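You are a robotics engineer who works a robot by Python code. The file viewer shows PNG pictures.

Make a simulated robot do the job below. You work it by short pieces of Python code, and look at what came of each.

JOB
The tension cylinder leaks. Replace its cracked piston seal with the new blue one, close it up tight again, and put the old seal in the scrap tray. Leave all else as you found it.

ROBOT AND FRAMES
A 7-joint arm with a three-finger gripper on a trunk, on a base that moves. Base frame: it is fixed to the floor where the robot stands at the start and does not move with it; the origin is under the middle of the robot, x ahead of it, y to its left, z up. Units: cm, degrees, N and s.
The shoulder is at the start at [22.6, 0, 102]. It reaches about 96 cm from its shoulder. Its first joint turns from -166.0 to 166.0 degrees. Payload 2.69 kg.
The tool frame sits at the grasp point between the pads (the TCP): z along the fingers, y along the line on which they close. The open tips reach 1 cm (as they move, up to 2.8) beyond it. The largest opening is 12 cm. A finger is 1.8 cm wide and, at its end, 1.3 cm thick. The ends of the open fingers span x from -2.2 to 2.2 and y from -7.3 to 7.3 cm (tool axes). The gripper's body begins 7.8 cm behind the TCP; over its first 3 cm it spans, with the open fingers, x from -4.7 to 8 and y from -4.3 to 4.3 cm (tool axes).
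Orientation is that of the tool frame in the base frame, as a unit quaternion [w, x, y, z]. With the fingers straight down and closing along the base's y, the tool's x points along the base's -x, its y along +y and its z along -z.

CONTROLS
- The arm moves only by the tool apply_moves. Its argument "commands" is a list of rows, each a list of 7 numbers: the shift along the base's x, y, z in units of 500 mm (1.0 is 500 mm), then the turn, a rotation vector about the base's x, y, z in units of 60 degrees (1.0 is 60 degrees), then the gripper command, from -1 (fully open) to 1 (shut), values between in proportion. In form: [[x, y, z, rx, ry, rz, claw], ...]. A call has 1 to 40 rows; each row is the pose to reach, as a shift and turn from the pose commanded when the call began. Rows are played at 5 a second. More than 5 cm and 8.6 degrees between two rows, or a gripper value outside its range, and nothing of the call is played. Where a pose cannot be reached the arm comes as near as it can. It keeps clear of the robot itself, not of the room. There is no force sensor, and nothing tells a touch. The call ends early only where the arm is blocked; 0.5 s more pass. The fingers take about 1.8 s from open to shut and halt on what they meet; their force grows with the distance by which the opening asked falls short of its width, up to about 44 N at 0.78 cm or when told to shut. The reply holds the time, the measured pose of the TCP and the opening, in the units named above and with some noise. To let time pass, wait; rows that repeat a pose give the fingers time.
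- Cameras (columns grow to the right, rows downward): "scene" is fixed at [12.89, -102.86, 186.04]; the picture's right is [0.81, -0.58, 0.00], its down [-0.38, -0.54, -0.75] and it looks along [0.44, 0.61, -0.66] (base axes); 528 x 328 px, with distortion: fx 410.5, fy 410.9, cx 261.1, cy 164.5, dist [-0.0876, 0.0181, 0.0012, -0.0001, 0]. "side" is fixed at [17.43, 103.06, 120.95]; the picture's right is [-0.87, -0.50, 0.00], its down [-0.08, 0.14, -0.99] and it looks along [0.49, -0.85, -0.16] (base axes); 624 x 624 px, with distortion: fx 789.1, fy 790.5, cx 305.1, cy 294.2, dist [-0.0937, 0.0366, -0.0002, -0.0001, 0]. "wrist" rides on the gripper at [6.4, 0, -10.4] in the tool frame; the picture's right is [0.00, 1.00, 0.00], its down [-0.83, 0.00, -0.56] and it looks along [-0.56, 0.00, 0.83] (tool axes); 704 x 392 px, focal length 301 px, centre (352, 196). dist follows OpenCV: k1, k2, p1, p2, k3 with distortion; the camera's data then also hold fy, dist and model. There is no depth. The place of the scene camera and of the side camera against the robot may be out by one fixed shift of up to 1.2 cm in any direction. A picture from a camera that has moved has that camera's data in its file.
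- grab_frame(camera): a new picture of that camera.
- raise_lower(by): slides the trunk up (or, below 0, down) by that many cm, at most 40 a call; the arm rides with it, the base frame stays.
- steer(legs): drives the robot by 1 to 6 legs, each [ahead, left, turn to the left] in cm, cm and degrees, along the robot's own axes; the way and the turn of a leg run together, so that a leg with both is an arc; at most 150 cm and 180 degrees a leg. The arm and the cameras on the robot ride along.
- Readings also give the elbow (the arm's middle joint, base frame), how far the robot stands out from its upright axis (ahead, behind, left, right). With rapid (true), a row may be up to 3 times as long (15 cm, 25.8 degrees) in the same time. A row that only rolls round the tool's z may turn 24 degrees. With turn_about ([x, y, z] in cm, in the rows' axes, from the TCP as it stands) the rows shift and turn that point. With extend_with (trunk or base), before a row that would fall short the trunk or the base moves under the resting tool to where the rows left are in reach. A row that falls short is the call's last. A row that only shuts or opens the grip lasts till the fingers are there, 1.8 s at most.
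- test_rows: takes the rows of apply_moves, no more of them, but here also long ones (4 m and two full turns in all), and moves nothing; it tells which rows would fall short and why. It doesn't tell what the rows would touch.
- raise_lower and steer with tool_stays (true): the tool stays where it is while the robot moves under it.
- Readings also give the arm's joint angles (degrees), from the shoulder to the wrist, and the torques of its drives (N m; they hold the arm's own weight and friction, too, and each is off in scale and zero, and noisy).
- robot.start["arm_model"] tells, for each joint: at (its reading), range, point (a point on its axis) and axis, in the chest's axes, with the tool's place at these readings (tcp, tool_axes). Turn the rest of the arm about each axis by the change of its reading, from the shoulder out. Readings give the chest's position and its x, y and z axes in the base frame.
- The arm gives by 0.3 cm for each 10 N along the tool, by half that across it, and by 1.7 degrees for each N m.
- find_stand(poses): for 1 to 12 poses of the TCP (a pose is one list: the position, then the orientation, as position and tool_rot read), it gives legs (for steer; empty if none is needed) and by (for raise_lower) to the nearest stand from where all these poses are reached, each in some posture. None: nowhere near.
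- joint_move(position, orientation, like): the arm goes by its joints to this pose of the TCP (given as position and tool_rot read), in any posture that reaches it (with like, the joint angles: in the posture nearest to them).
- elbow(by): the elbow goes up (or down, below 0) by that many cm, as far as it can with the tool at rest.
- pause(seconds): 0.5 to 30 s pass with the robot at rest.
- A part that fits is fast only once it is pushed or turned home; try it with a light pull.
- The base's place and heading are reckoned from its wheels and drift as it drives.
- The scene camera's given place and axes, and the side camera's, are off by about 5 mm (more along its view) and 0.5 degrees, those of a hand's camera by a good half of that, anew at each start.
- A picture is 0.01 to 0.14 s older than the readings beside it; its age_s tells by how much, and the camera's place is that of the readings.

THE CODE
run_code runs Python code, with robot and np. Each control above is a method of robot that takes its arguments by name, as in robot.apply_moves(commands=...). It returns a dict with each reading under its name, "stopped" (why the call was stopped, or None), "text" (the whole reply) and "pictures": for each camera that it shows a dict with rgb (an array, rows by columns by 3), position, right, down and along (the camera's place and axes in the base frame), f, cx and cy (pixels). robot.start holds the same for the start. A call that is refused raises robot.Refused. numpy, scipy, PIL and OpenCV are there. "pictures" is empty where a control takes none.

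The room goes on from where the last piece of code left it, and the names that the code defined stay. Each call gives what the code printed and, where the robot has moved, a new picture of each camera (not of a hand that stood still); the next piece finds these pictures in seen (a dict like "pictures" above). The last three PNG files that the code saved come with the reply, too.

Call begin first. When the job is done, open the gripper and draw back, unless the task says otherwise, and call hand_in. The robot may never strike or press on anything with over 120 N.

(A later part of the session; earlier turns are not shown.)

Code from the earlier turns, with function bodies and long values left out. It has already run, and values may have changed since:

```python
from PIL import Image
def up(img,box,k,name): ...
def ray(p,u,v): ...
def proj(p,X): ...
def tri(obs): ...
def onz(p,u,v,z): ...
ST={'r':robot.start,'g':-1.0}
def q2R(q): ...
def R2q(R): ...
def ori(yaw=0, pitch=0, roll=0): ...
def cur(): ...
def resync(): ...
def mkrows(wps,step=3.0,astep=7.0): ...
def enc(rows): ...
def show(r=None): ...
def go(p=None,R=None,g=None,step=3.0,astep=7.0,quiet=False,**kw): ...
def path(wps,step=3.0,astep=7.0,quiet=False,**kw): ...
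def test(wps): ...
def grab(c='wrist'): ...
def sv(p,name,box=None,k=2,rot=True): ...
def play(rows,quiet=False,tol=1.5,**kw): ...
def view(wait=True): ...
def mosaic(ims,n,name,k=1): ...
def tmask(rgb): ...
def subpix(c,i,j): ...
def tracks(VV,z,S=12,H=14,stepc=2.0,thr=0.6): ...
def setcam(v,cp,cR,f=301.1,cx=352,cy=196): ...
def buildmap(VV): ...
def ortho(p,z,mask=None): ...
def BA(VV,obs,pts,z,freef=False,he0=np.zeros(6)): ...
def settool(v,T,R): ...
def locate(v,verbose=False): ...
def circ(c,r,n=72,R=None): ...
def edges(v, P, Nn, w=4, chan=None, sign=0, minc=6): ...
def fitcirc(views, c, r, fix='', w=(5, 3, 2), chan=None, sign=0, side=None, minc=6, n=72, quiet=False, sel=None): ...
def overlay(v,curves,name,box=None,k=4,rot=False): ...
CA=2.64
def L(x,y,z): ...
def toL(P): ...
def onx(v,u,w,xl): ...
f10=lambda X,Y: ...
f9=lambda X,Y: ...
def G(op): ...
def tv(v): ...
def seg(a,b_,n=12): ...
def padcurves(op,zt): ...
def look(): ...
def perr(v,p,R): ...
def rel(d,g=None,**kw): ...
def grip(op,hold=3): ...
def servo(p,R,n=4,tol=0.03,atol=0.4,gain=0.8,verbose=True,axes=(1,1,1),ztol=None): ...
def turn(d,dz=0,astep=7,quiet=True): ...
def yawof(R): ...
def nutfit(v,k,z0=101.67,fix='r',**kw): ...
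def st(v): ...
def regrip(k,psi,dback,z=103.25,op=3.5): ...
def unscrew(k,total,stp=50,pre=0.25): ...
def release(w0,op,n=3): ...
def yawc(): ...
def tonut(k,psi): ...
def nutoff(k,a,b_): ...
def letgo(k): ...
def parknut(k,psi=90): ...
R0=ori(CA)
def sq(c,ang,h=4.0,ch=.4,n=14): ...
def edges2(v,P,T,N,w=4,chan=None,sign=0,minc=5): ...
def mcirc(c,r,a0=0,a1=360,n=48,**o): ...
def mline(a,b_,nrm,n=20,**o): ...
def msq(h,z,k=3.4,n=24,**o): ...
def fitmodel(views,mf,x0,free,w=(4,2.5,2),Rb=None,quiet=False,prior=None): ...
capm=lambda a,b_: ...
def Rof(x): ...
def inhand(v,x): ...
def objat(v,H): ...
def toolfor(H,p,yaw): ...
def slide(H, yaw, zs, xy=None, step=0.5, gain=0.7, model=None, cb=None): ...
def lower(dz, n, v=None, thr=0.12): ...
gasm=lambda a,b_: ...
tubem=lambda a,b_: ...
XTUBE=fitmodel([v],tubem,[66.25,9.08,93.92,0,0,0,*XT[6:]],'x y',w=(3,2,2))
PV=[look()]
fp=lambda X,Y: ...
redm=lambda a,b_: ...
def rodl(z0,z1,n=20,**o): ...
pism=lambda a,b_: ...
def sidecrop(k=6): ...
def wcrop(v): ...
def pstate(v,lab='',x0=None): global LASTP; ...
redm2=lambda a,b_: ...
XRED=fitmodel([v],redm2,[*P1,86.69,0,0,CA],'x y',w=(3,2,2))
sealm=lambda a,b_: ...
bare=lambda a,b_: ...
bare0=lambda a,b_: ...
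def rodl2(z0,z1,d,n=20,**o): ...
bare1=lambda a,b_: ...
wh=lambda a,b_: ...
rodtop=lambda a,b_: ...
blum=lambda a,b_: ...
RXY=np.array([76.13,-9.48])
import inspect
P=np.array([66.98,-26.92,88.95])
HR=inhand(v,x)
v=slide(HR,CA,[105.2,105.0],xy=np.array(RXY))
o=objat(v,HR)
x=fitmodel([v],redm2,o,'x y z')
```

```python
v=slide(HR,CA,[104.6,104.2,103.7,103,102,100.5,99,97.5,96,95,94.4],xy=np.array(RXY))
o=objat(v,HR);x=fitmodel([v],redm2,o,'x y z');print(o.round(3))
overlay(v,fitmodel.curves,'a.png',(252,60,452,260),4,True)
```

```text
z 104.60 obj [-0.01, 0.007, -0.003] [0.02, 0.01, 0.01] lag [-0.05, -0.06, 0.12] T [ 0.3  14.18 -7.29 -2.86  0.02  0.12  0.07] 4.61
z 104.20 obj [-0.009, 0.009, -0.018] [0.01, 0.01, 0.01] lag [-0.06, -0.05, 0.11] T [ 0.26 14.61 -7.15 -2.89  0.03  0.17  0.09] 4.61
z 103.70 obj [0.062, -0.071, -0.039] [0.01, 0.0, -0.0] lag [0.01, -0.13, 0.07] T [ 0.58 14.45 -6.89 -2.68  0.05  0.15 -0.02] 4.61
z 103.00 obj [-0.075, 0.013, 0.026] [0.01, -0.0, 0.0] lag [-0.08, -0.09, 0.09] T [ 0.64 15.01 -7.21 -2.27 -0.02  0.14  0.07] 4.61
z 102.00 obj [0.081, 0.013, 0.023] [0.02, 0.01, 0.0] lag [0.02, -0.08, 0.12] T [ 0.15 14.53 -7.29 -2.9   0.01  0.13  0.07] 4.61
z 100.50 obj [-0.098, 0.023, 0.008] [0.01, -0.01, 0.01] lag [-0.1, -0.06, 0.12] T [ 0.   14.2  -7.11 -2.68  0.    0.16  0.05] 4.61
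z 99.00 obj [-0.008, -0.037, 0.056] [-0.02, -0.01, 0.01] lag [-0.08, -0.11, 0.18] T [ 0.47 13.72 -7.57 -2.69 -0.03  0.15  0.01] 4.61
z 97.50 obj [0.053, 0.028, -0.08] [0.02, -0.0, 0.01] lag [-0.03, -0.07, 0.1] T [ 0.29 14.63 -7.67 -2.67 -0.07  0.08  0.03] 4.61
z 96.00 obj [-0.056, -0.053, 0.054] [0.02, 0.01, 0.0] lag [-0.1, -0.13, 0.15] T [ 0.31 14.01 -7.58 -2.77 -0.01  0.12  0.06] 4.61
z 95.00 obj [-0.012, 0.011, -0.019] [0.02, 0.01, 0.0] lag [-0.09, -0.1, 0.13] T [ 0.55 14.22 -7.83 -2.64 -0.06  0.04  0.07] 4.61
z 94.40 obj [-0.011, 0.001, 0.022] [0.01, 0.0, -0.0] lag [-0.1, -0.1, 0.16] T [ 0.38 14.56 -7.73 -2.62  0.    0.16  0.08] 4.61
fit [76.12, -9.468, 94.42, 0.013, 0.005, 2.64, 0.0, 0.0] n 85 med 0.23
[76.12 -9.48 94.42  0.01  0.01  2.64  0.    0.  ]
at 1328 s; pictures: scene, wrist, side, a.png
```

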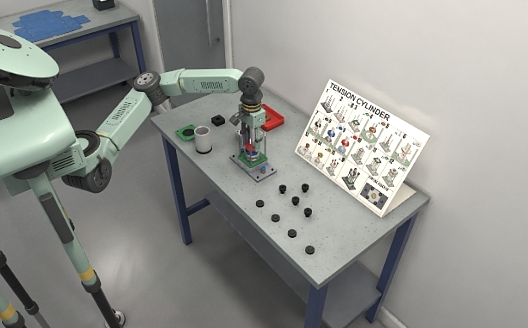

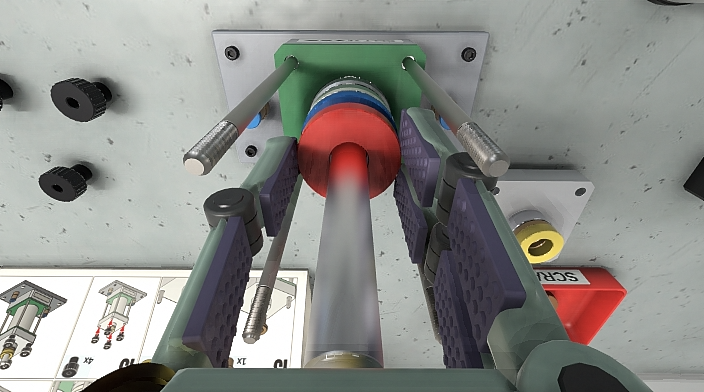

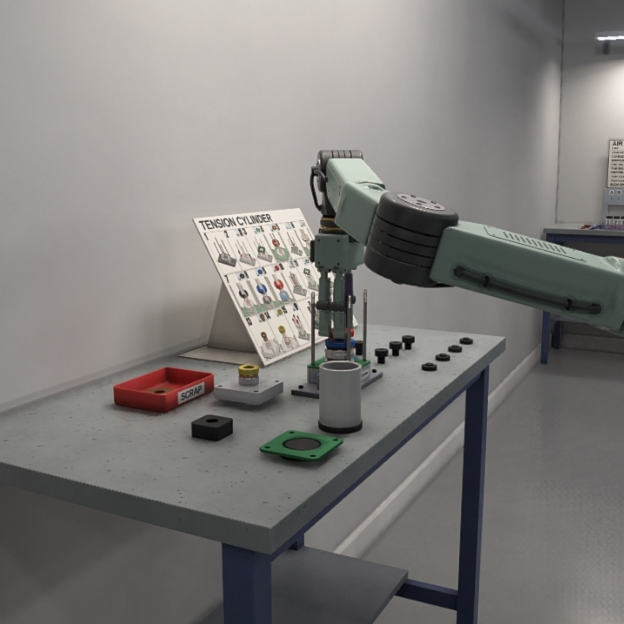

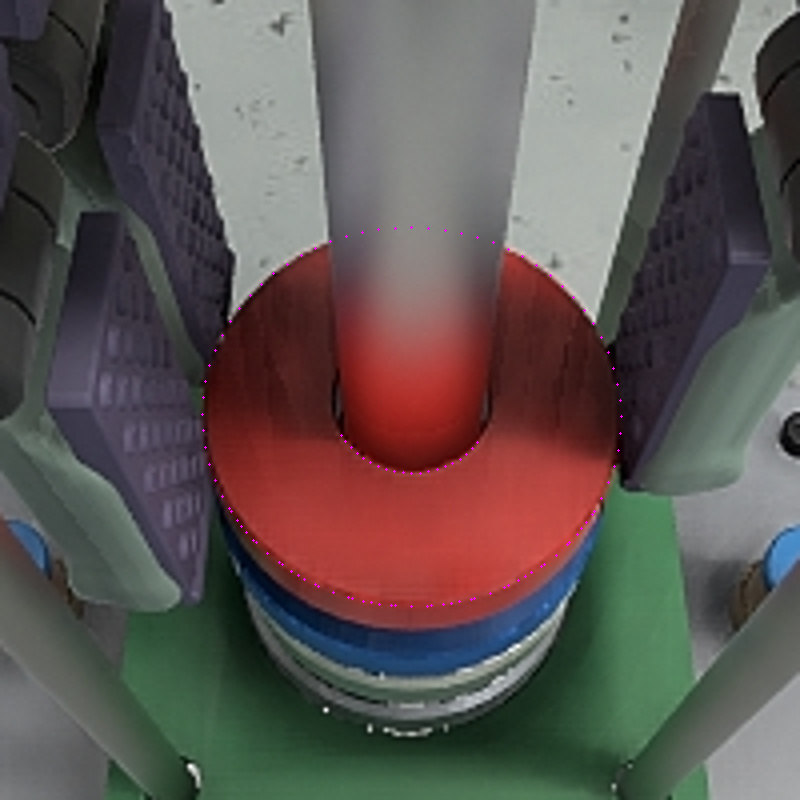

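```python
l0=v['tp'][2]-v['cp'][2]
for i in range(9):
    rel((0,0,-.1),quiet=True);v=look();lag=v['tp'][2]-v['cp'][2]-l0
    x=fitmodel([v],redm2,objat(v,HR),'x y z',quiet=True)
    print('tcp',v['tp'].round(3),'lag %.3f'%lag,'ring',x[:3].round(3),v['T'])
    if lag>.17: break
overlay(v,fitmodel.curves,'a.png',(252,60,452,260),4,True)
```

```text
tcp [76.09 -9.5  96.49] lag -0.014 ring [76.12 -9.47 94.31] [ 0.   14.35 -7.62 -1.93 -0.02  0.11  0.05]
tcp [76.09 -9.5  96.38] lag -0.030 ring [76.12 -9.47 94.19] [ 0.32 14.6  -7.81 -2.54 -0.04  0.1   0.07]
tcp [76.09 -9.5  96.26] lag -0.046 ring [76.12 -9.47 94.08] [ 0.14 14.23 -7.95 -2.66  0.01  0.12  0.07]
tcp [76.08 -9.43 96.19] lag -0.019 ring [76.11 -9.4  94.01] [ 0.04 14.3  -7.81 -2.62  0.04  0.17  0.09]
tcp [76.08 -9.44 96.08] lag -0.034 ring [76.12 -9.41 93.88] [ 0.1  14.73 -8.08 -2.85  0.02  0.1   0.01]
tcp [76.08 -9.44 95.96] lag -0.048 ring [76.11 -9.41 93.78] [ 0.21 14.4  -8.12 -2.09 -0.07  0.09  0.08]
tcp [76.17 -9.5  95.95] lag 0.041 ring [76.19 -9.47 93.77] [ 0.06 13.57 -7.63 -2.52 -0.07  0.09  0.07]
tcp [76.16 -9.49 95.95] lag 0.138 ring [76.18 -9.47 93.77] [ 0.25 13.39 -6.96 -2.25 -0.02  0.14  0.1 ]
tcp [76.15 -9.5  95.94] lag 0.236 ring [76.17 -9.47 93.77] [ 0.26 12.94 -6.44 -1.92 -0.06  0.11  0.08]
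at 1337 s; pictures: scene, wrist, side, a.png
```

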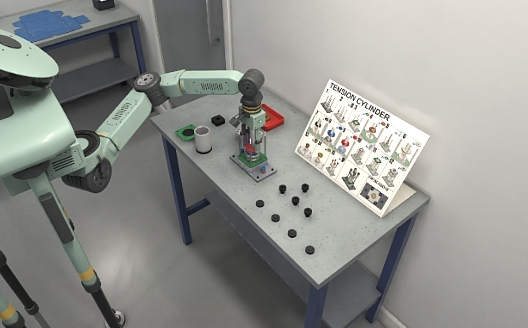

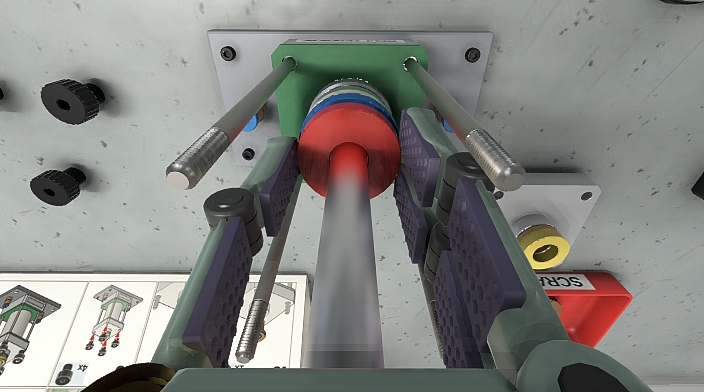

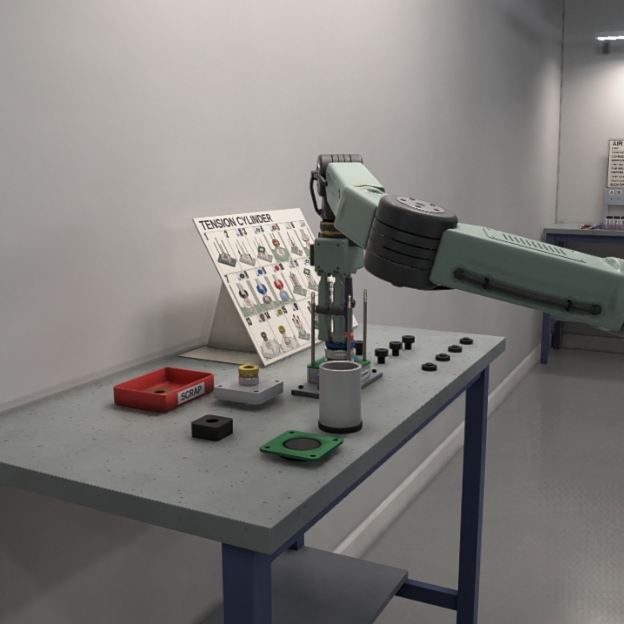

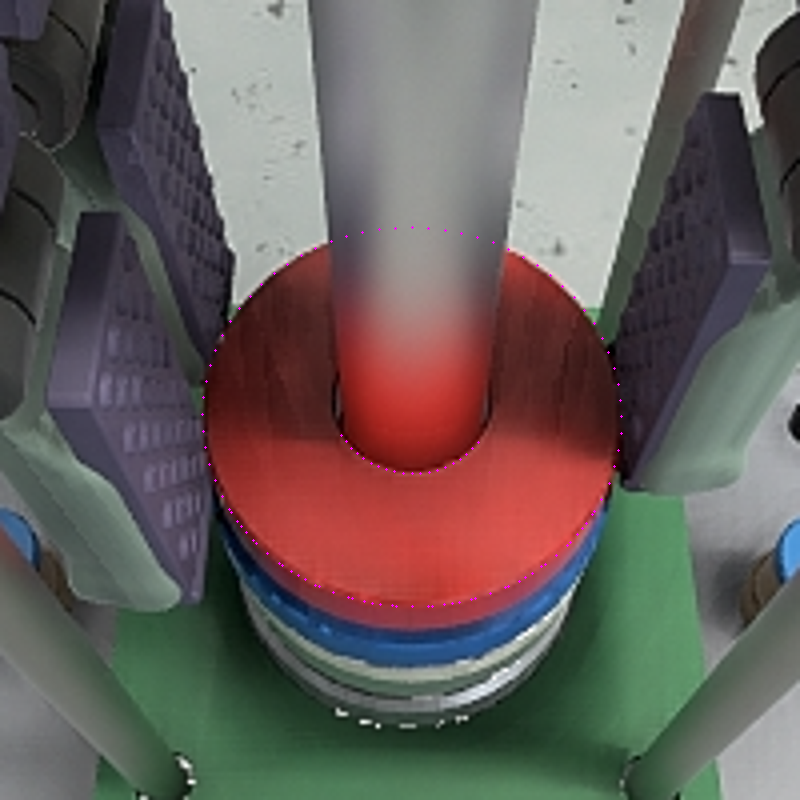

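```python
rel((0,0,.22),quiet=True)
release(4.7,5.6,3)
v=look();x=fitmodel([v],redm2,[76.15,-9.47,93.77,0,0,CA],'x y z');st(v)
rel((0,0,1.2),step=.5,quiet=True)
print(grip(2.3,6))
v=servo((76.13,-9.49,97.0),R0,tol=.06,atol=.4,ztol=.1)
st(v)
v=lower(.12,12,v,thr=.55)
overlay(v,[],'a.png',(252,60,452,260),4,True)
```

```text
fit [76.177, -9.47, 93.684, 0.0, 0.0, 2.64, 0.0, 0.0] n 85 med 0.2
tp [76.15 -9.49 95.95] cmd [76.19 -9.39 95.77] ypr [ 2.63  0.29 -0.13] cyaw 2.6 T [ 0.02 14.16 -7.92 -2.   -0.04  0.13  0.11] op 5.55
2.32
  servo 1 [-0.03, -0.015, -0.041] [0.13, -0.32, -0.01] 202
tp [76.16 -9.48 97.04] cmd [76.17 -9.4  96.86] ypr [ 2.65  0.33 -0.12] cyaw 2.6 T [ 0.55 14.41 -7.66 -2.43 -0.02  0.08  0.01] op 2.32
  z 96.937 lag 0.016 [ 0.41 13.93 -7.39 -2.92  0.03  0.15  0.09] 205
  z 96.835 lag 0.033 [ 0.72 14.35 -7.48 -2.76 -0.04  0.07  0.04] 192
  z 96.733 lag 0.051 [ 0.53 14.13 -7.46 -2.33 -0.09  0.13  0.09] 193
  z 96.531 lag -0.030 [ 0.29 14.74 -7.8  -2.35  0.03  0.06  0.14] 186
  z 96.546 lag 0.105 [ 0.19 13.49 -6.47 -2.54  0.09  0.06  0.13] 191
  z 96.543 lag 0.222 [ 0.39 13.62 -6.59 -2.66  0.12 -0.31  0.03] 191
  z 96.538 lag 0.337 [ 0.73 11.91 -5.36 -2.44  0.03 -0.5   0.05] 194
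  z 96.537 lag 0.455 [ 0.27 11.54 -4.79 -2.14  0.08 -0.46  0.1 ] 193
  z 96.534 lag 0.572 [ 0.67 11.14 -3.87 -1.37  0.09 -0.41  0.09] 193
at 1352 s; pictures: scene, wrist, side, a.png
```

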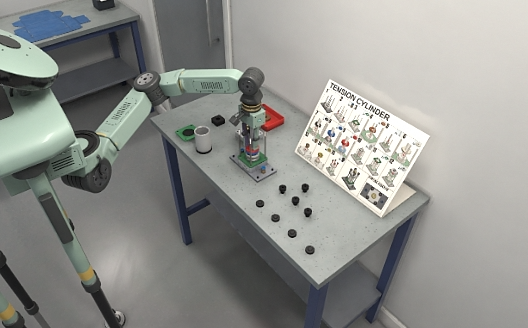

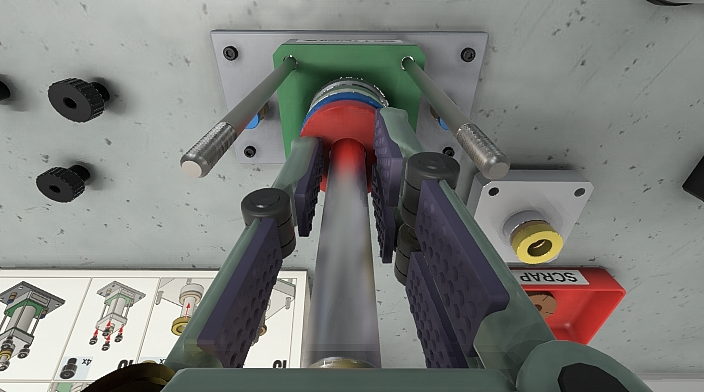

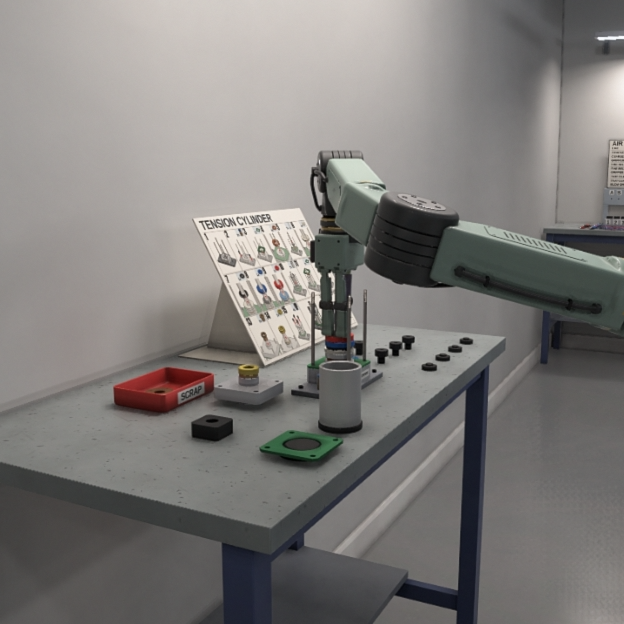

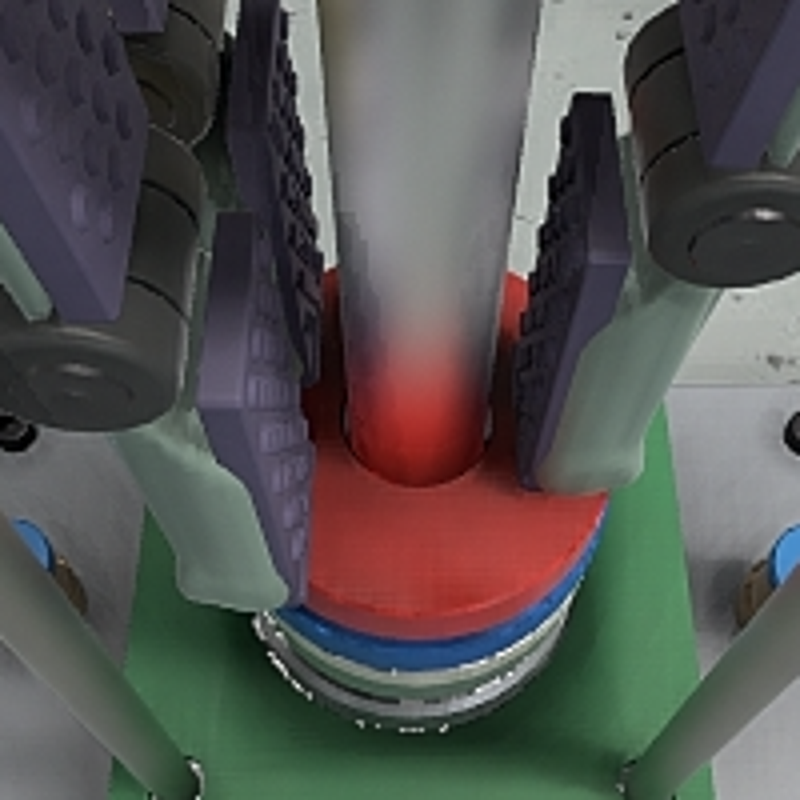

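```python
rel((0,0,1.2),step=.4,quiet=True)
print(grip(5.7,7))
go((76.17,-9.42,95.95),R0,step=.4,quiet=True)
v=look();st(v);x=fitmodel([v],redm2,[76.15,-9.47,93.73,0,0,CA],'x y z')
v=servo((x[0]-.03,x[1]-.02,96.03),R0,tol=.06,atol=.4,ztol=.06)
print(grip(4.9,3),grip(3.9,5))
v0=look();st(v0);x=fitmodel([v0],redm2,x,'x y z');HR=inhand(v0,x)
s0=grab('side')
for i in range(3):
    rel((0,0,.15),quiet=True);v=look();st(v)
x=fitmodel([v],redm2,objat(v,HR),'x y z')
s1=grab('side')
a=overlay(v0,[],None,(282,60,422,220),4,True);b=overlay(v,[],None,(282,60,422,220),4,True)
Image.fromarray(np.hstack([a,b])).save('a.png')
a=overlay(s0,[],None,(310,320,370,380),10);b=overlay(s1,[],None,(310,320,370,380),10)
Image.fromarray(np.hstack([a,b])).save('b.png')
```

```text
5.68
tp [76.11 -9.55 96.13] cmd [76.17 -9.42 95.95] ypr [ 2.64  0.08 -0.29] cyaw 2.6 T [ 0.37 14.64 -7.67 -2.79 -0.01  0.14  0.17] op 5.68
fit [76.172, -9.499, 93.75, 0.0, 0.0, 2.64, 0.0, 0.0] n 84 med 0.21
  servo 1 [0.011, 0.001, 0.045] [0.28, -0.07, 0.0] 176
4.87 4.6
tp [76.13 -9.52 96.  ] cmd [76.2  -9.4  95.87] ypr [ 2.64  0.09 -0.29] cyaw 2.6 T [ 0.03 14.16 -7.9  -2.36  0.07  0.07  0.08] op 4.6
fit [76.167, -9.498, 93.759, 0.0, 0.0, 2.64, 0.0, 0.0] n 85 med 0.21
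tp [76.13 -9.52 96.  ] cmd [76.2  -9.4  96.02] ypr [ 2.64  0.13 -0.29] cyaw 2.6 T [ 0.48 14.81 -8.75 -2.83  0.02  0.12  0.03] op 4.6
tp [76.16 -9.52 96.19] cmd [76.2  -9.4  96.17] ypr [ 2.64  0.1  -0.3 ] cyaw 2.6 T [-0.21 15.32 -8.45 -2.63  0.    0.11  0.14] op 4.6
tp [76.19 -9.52 96.25] cmd [76.2  -9.4  96.32] ypr [ 2.64  0.1  -0.3 ] cyaw 2.6 T [ 0.15 14.98 -9.12 -2.97 -0.1   0.    0.07] op 4.6
fit [76.228, -9.501, 94.01, -0.005, 0.011, 2.636, 0.0, 0.0] n 85 med 0.25
at 1364 s; pictures: scene, wrist, side, a.png, b.png
```

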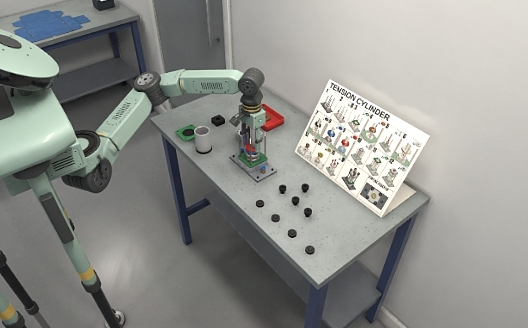

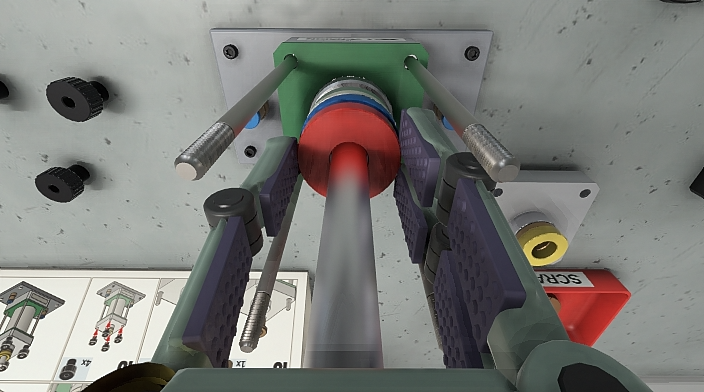

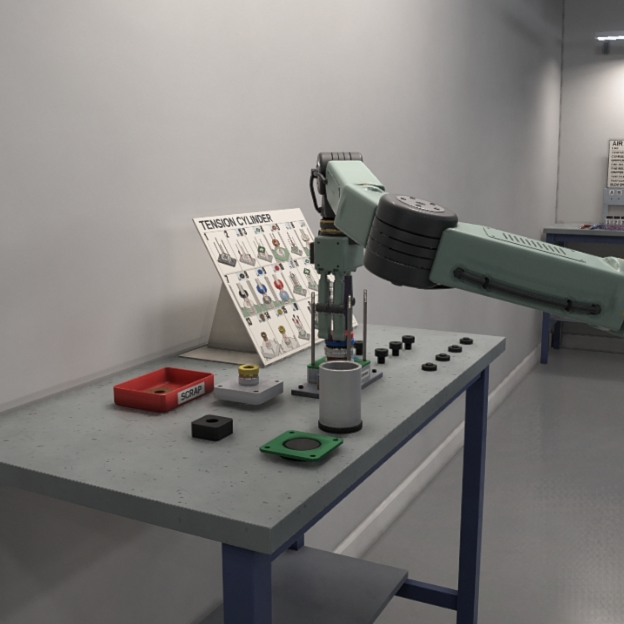

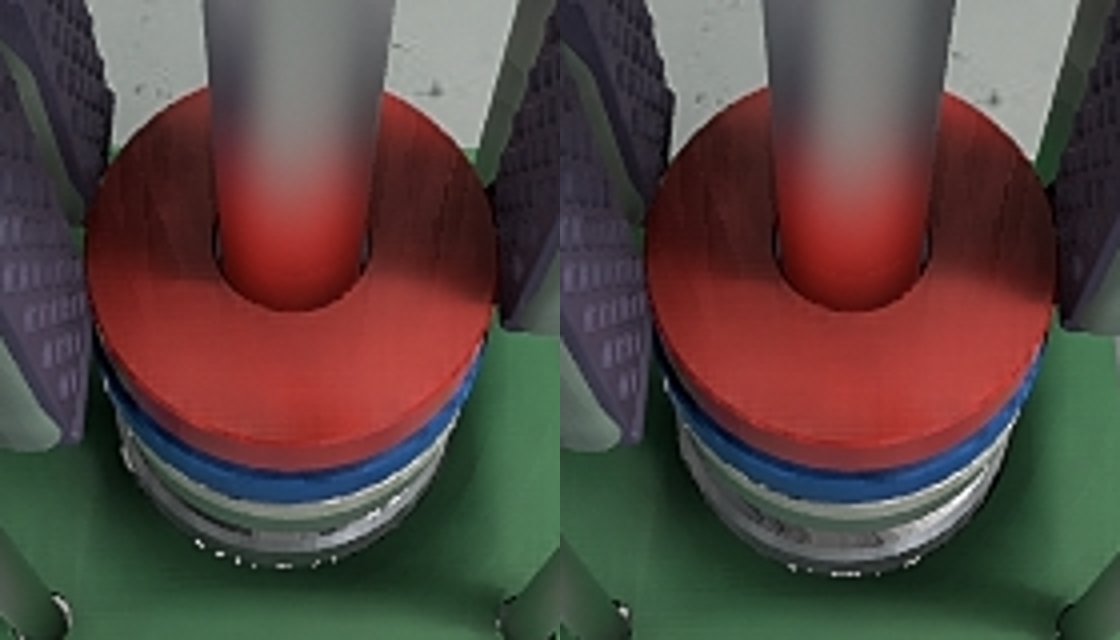

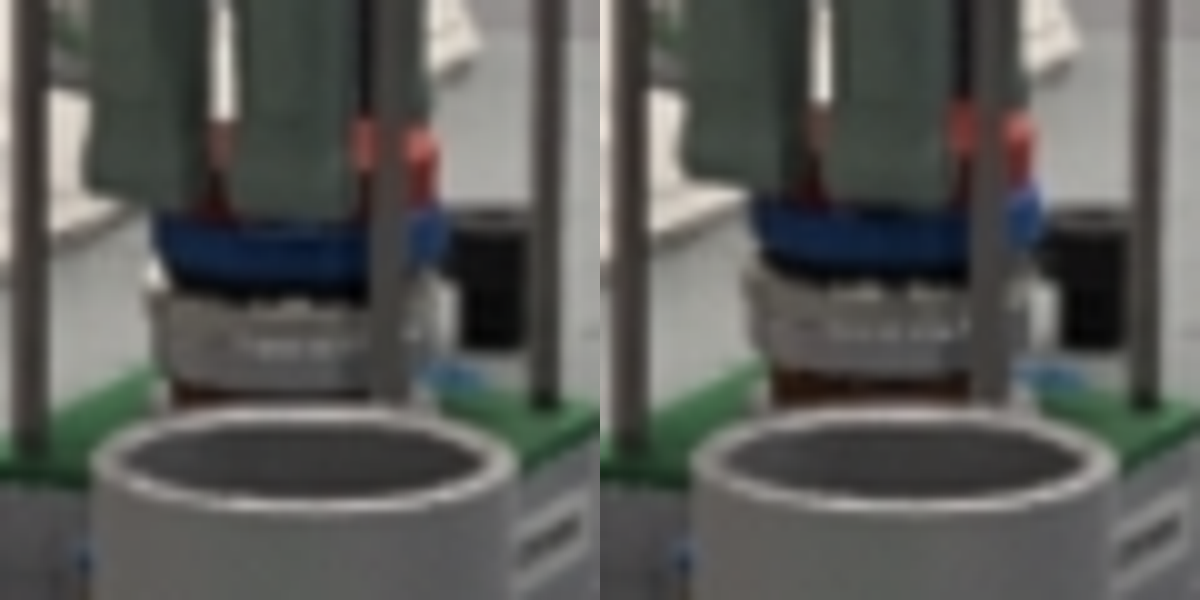

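```python
go((76.19,-9.39,95.95),step=.2,quiet=True);v=look();st(v)
go((76.19,-9.39,95.72),step=.2,quiet=True);v=look();st(v)
release(4.7,5.7,4)
v=look();st(v);x=fitmodel([v],redm2,[76.15,-9.47,93.73,0,0,CA],'x y z')
go((76.16,-9.42,100),R0,step=1.0,quiet=True)
go((76.16,-9.42,108),R0,step=2.0,quiet=True)
v1=look()
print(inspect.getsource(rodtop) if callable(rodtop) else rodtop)
x=fitmodel([v1],rodtop,[76.13,-9.48,103.9,0,0,0],'x y')
wps=[((66,-9.9,109),R0,-1),((64,-9.9,103),ori(CA,45),-1),((67,-9.9,93),ori(CA,45),-1)]
path([((70,-9.9,109),R0,ST['g'])]+wps,step=2.5)
v=look();st(v);VS2=v
uv=proj(v,np.array([[76.13,-9.48,92]]))[0];print(uv)
box=(int(uv[0]-60),int(uv[1]-60),int(uv[0]+60),int(uv[1]+60))
a=overlay(v,[],None,box,6,True);b=overlay(PV[0],[],None,box,6,True)
Image.fromarray(np.hstack([a,b])).save('a.png')
```

```text
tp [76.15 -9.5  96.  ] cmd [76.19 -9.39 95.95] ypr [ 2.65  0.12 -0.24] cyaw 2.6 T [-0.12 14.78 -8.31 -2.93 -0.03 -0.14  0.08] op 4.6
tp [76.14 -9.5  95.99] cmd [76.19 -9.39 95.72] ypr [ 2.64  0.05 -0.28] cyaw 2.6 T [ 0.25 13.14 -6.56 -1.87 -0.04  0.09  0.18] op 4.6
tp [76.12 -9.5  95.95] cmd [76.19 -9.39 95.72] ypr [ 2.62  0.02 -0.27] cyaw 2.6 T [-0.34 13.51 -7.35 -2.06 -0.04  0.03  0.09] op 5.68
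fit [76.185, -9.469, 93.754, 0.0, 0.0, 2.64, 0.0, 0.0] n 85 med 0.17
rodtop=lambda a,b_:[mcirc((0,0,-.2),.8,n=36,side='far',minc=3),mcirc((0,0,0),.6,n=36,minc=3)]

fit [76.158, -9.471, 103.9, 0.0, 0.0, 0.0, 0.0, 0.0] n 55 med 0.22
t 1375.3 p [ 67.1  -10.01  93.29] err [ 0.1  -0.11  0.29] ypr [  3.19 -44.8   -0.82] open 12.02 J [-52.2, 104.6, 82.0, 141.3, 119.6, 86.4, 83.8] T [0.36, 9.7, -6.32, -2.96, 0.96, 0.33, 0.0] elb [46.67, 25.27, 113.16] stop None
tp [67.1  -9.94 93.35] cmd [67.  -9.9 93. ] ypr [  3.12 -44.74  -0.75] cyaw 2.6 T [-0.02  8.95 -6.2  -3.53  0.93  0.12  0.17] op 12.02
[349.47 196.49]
at 1376 s; pictures: scene, wrist, side, a.png
```

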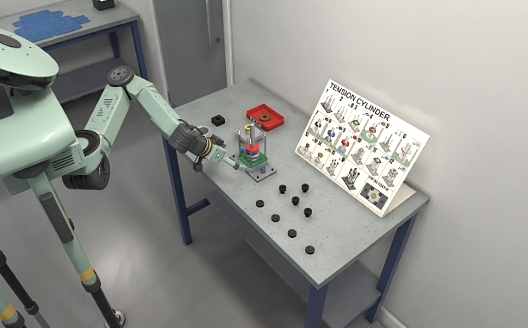

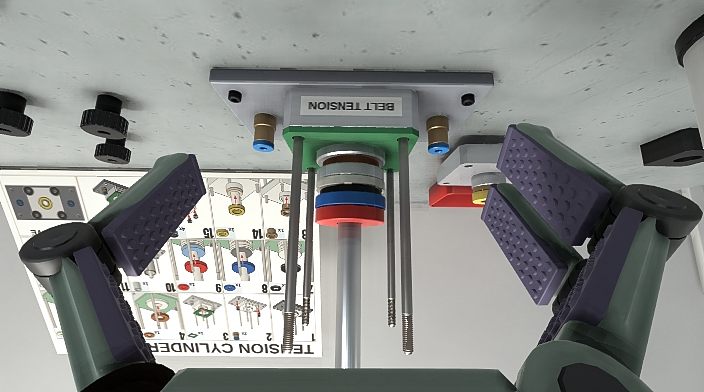

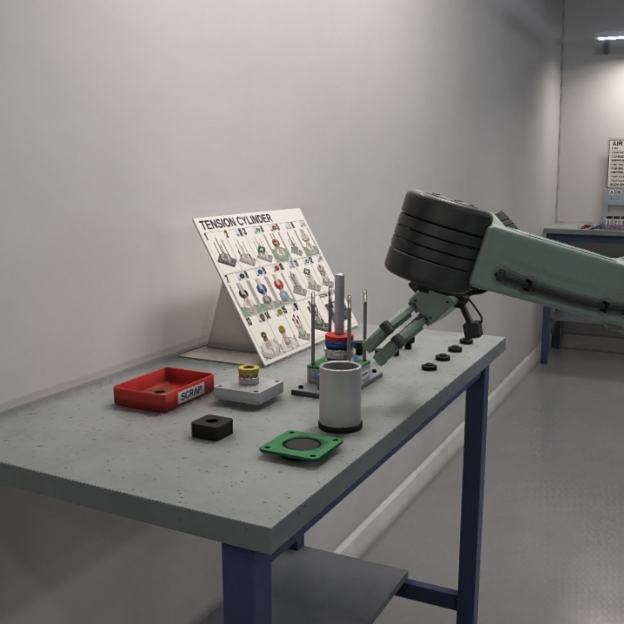

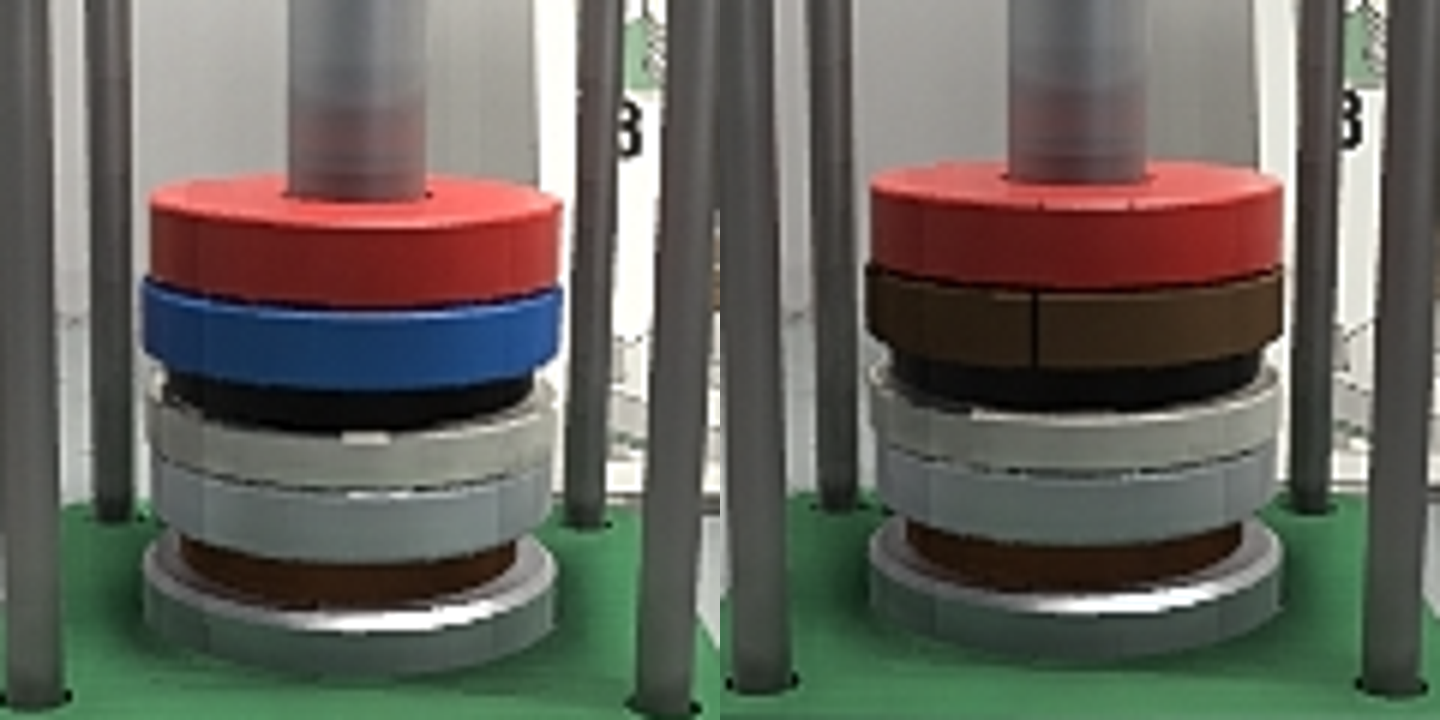

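```python
path([((62,-10,99),ori(CA,45),-1),((63,-6,105),R0,G(7.2)),((XTUBE[0],XTUBE[1],103),R0,G(7.2)),((XTUBE[0],XTUBE[1],98.5),R0,G(7.2))],step=2.5)
v=look();x=fitmodel([v],tubem,XTUBE,'x y z');x=fitmodel([v],tubem,XTUBE,'x y')
overlay(v,fitmodel.curves,'a.png',(252,40,452,240),4,True)
```

```text
t 1380.2 p [66.36  8.89 98.58] err [ 0.03 -0.21  0.08] ypr [ 2.41  0.12 -0.46] open 7.24 J [-68.2, 105.5, 72.8, 107.1, 69.5, 100.9, 134.3] T [0.15, 11.43, -7.73, -3.4, -0.02, 0.05, 0.01] elb [38.73, 30.86, 114.18] stop None
fit [66.489, 9.096, 93.667, 0.0, 0.0, 0.0, -0.028, 0.109] n 72 med 0.23
fit [66.322, 9.096, 93.92, 0.0, 0.0, 0.0, -0.028, 0.109] n 74 med 0.15
at 1381 s; pictures: scene, wrist, side, a.png
```

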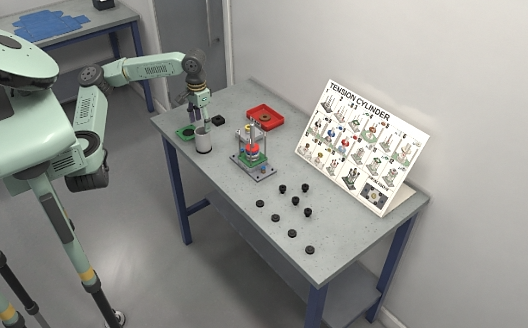

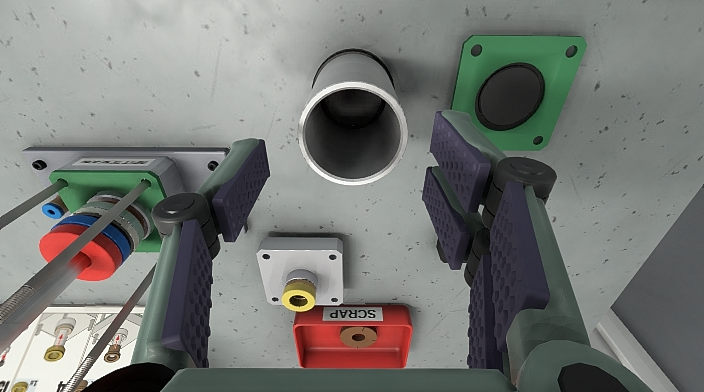

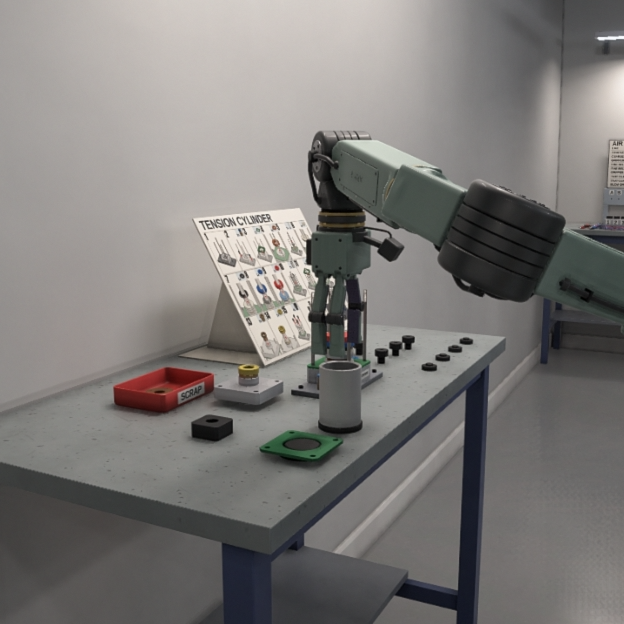

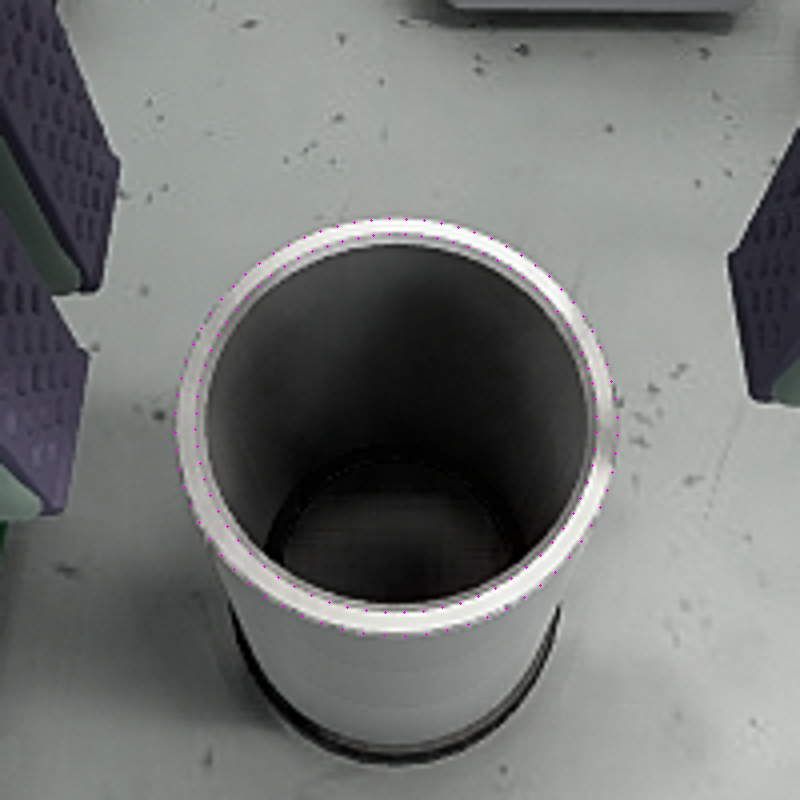

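```python
P=np.array([66.325,9.097,94.25])
go((P[0],P[1]+.1,95.0),R0,step=1,quiet=True)
v=servo(P,R0,tol=.04,atol=.2,ztol=.08,n=5)
x=fitmodel([v],tubem,XTUBE,'x y')
print(grip(6.0,3),grip(5.0,5))
v=look();st(v);x=fitmodel([v],tubem,x,'x y');HT0=inhand(v,x);print(HT0[0]);vt0=v
rel((0,0,1.5),step=.4,quiet=True)
v=look();st(v);o=objat(v,HT0);print(o.round(3));x=fitmodel([v],tubem,o,'x y')
HT=inhand(v,x);print(HT[0])
overlay(v,fitmodel.curves,'a.png',(252,60,452,280),4,True)
```

```text
servo 5 [-0.073, 0.063, 0.064] [-0.03, 0.28, 0.18] 133
fit [66.324, 9.099, 93.92, 0.0, 0.0, 0.0, -0.028, 0.109] n 72 med 0.15
6.04 5.73
tp [66.4   9.03 94.2 ] cmd [66.39  9.11 94.08] ypr [ 2.43 -0.29  0.02] cyaw 2.6 T [ 0.18 11.76 -7.89 -3.13  0.02  0.15  0.04] op 5.73
fit [66.329, 9.055, 93.92, 0.0, 0.0, 0.0, -0.028, 0.109] n 70 med 0.15
[0.07 0.02 0.28]
tp [66.35  8.99 95.74] cmd [66.39  9.11 95.58] ypr [ 2.45 -0.28  0.03] cyaw 2.6 T [ 0.03 11.31 -7.86 -2.8   0.    0.13  0.12] op 5.73
[66.27  9.01 95.47  0.01  0.01  0.01  0.    0.  ]
fit [66.252, 9.007, 95.469, 0.005, 0.009, 0.011, 0.0, 0.0] n 73 med 0.24
[0.09 0.02 0.28]
at 1392 s; pictures: scene, wrist, side, a.png
```

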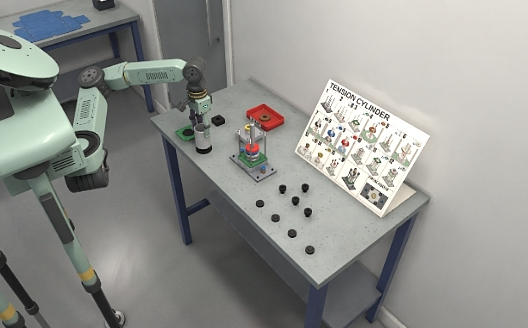

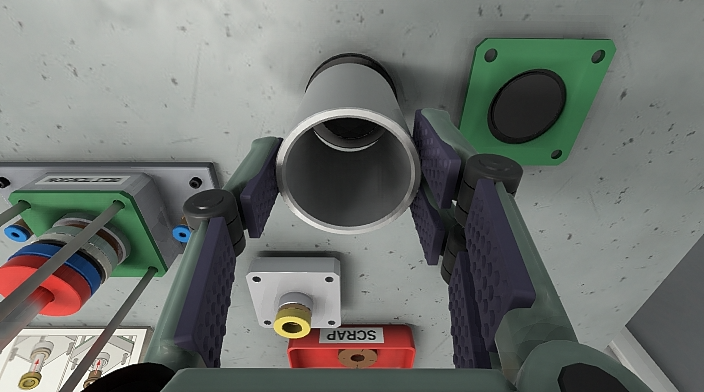

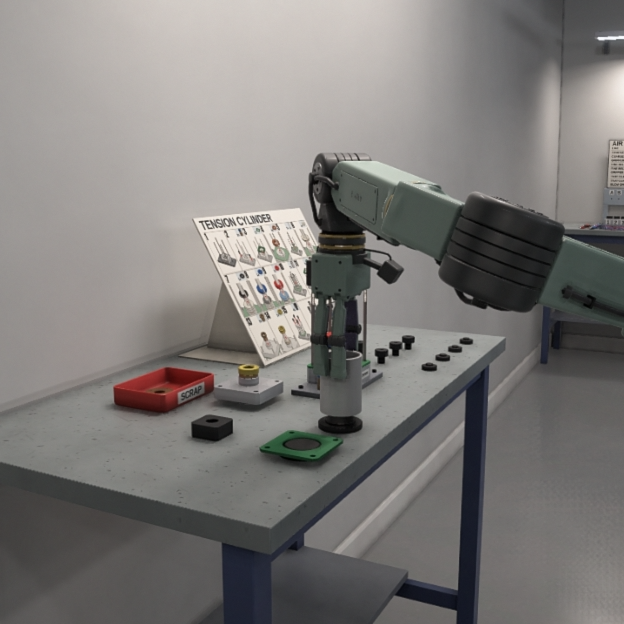

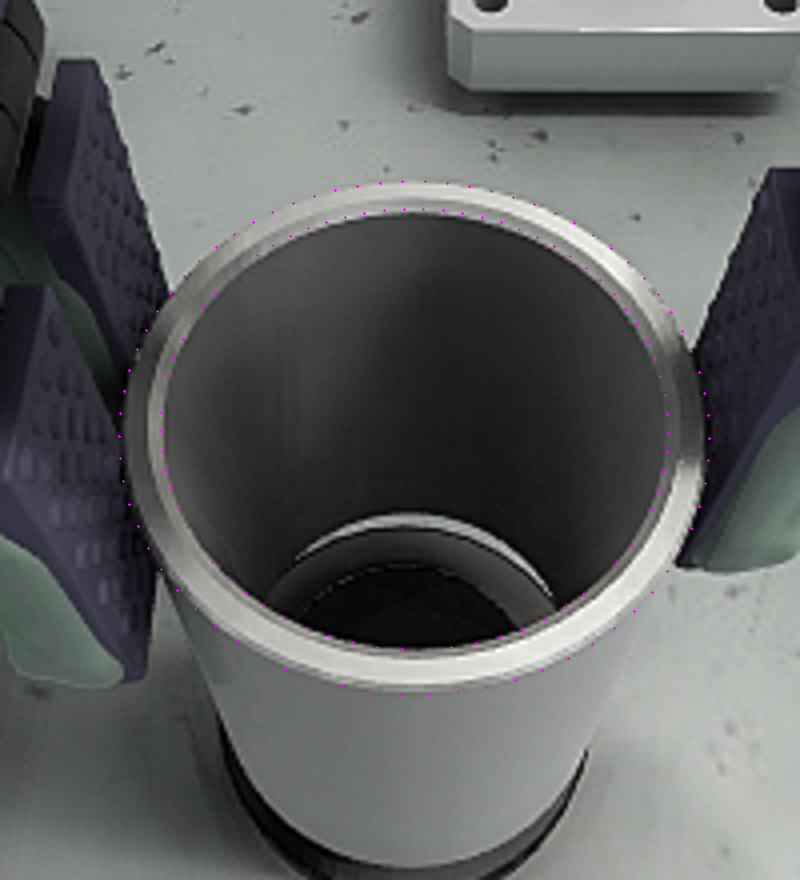

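```python
a=overlay(vt0,[],None,(262,40,442,250),4,True);b=overlay(v,[],None,(262,40,442,250),4,True)
Image.fromarray(np.hstack([a,b])).save('b.png')
def tubem2(a,b_):
    return [mcirc((0,0,-.1),2.9+a,n=72,side='far'),mcirc((0,0,-.15),2.5+b_,-70,70,n=30,sign=1),mcirc((0,0,-7.95),2.9+a,130,230,n=30),mcirc((0,0,-7.85),2.5+b_,-40,40,n=20,sign=-1)]
wps=[((66.39,9.11,113.2),ST['R'],ST['g']),((76.2,-9.4,113.2),ST['R'],ST['g'])]
print(test(wps)['text'])
go((66.39,9.11,100),step=1.5,quiet=True)
v=look();o=objat(v,HT);o[6:]=0;x=fitmodel([v],tubem2,o,'x y z rx ry',w=(3,2));print(o.round(3))
overlay(v,fitmodel.curves,'a.png',(252,40,452,260),4,True)
```

```text
every row is in reach
every row is in reach
fit [66.35, 9.0, 99.881, 0.06, 0.292, 0.004, 0.0, 0.0] n 127 med 0.11
[66.28  9.   99.87 -0.01  0.02  0.    0.    0.  ]
at 1394 s; pictures: scene, wrist, side, b.png, a.png
```

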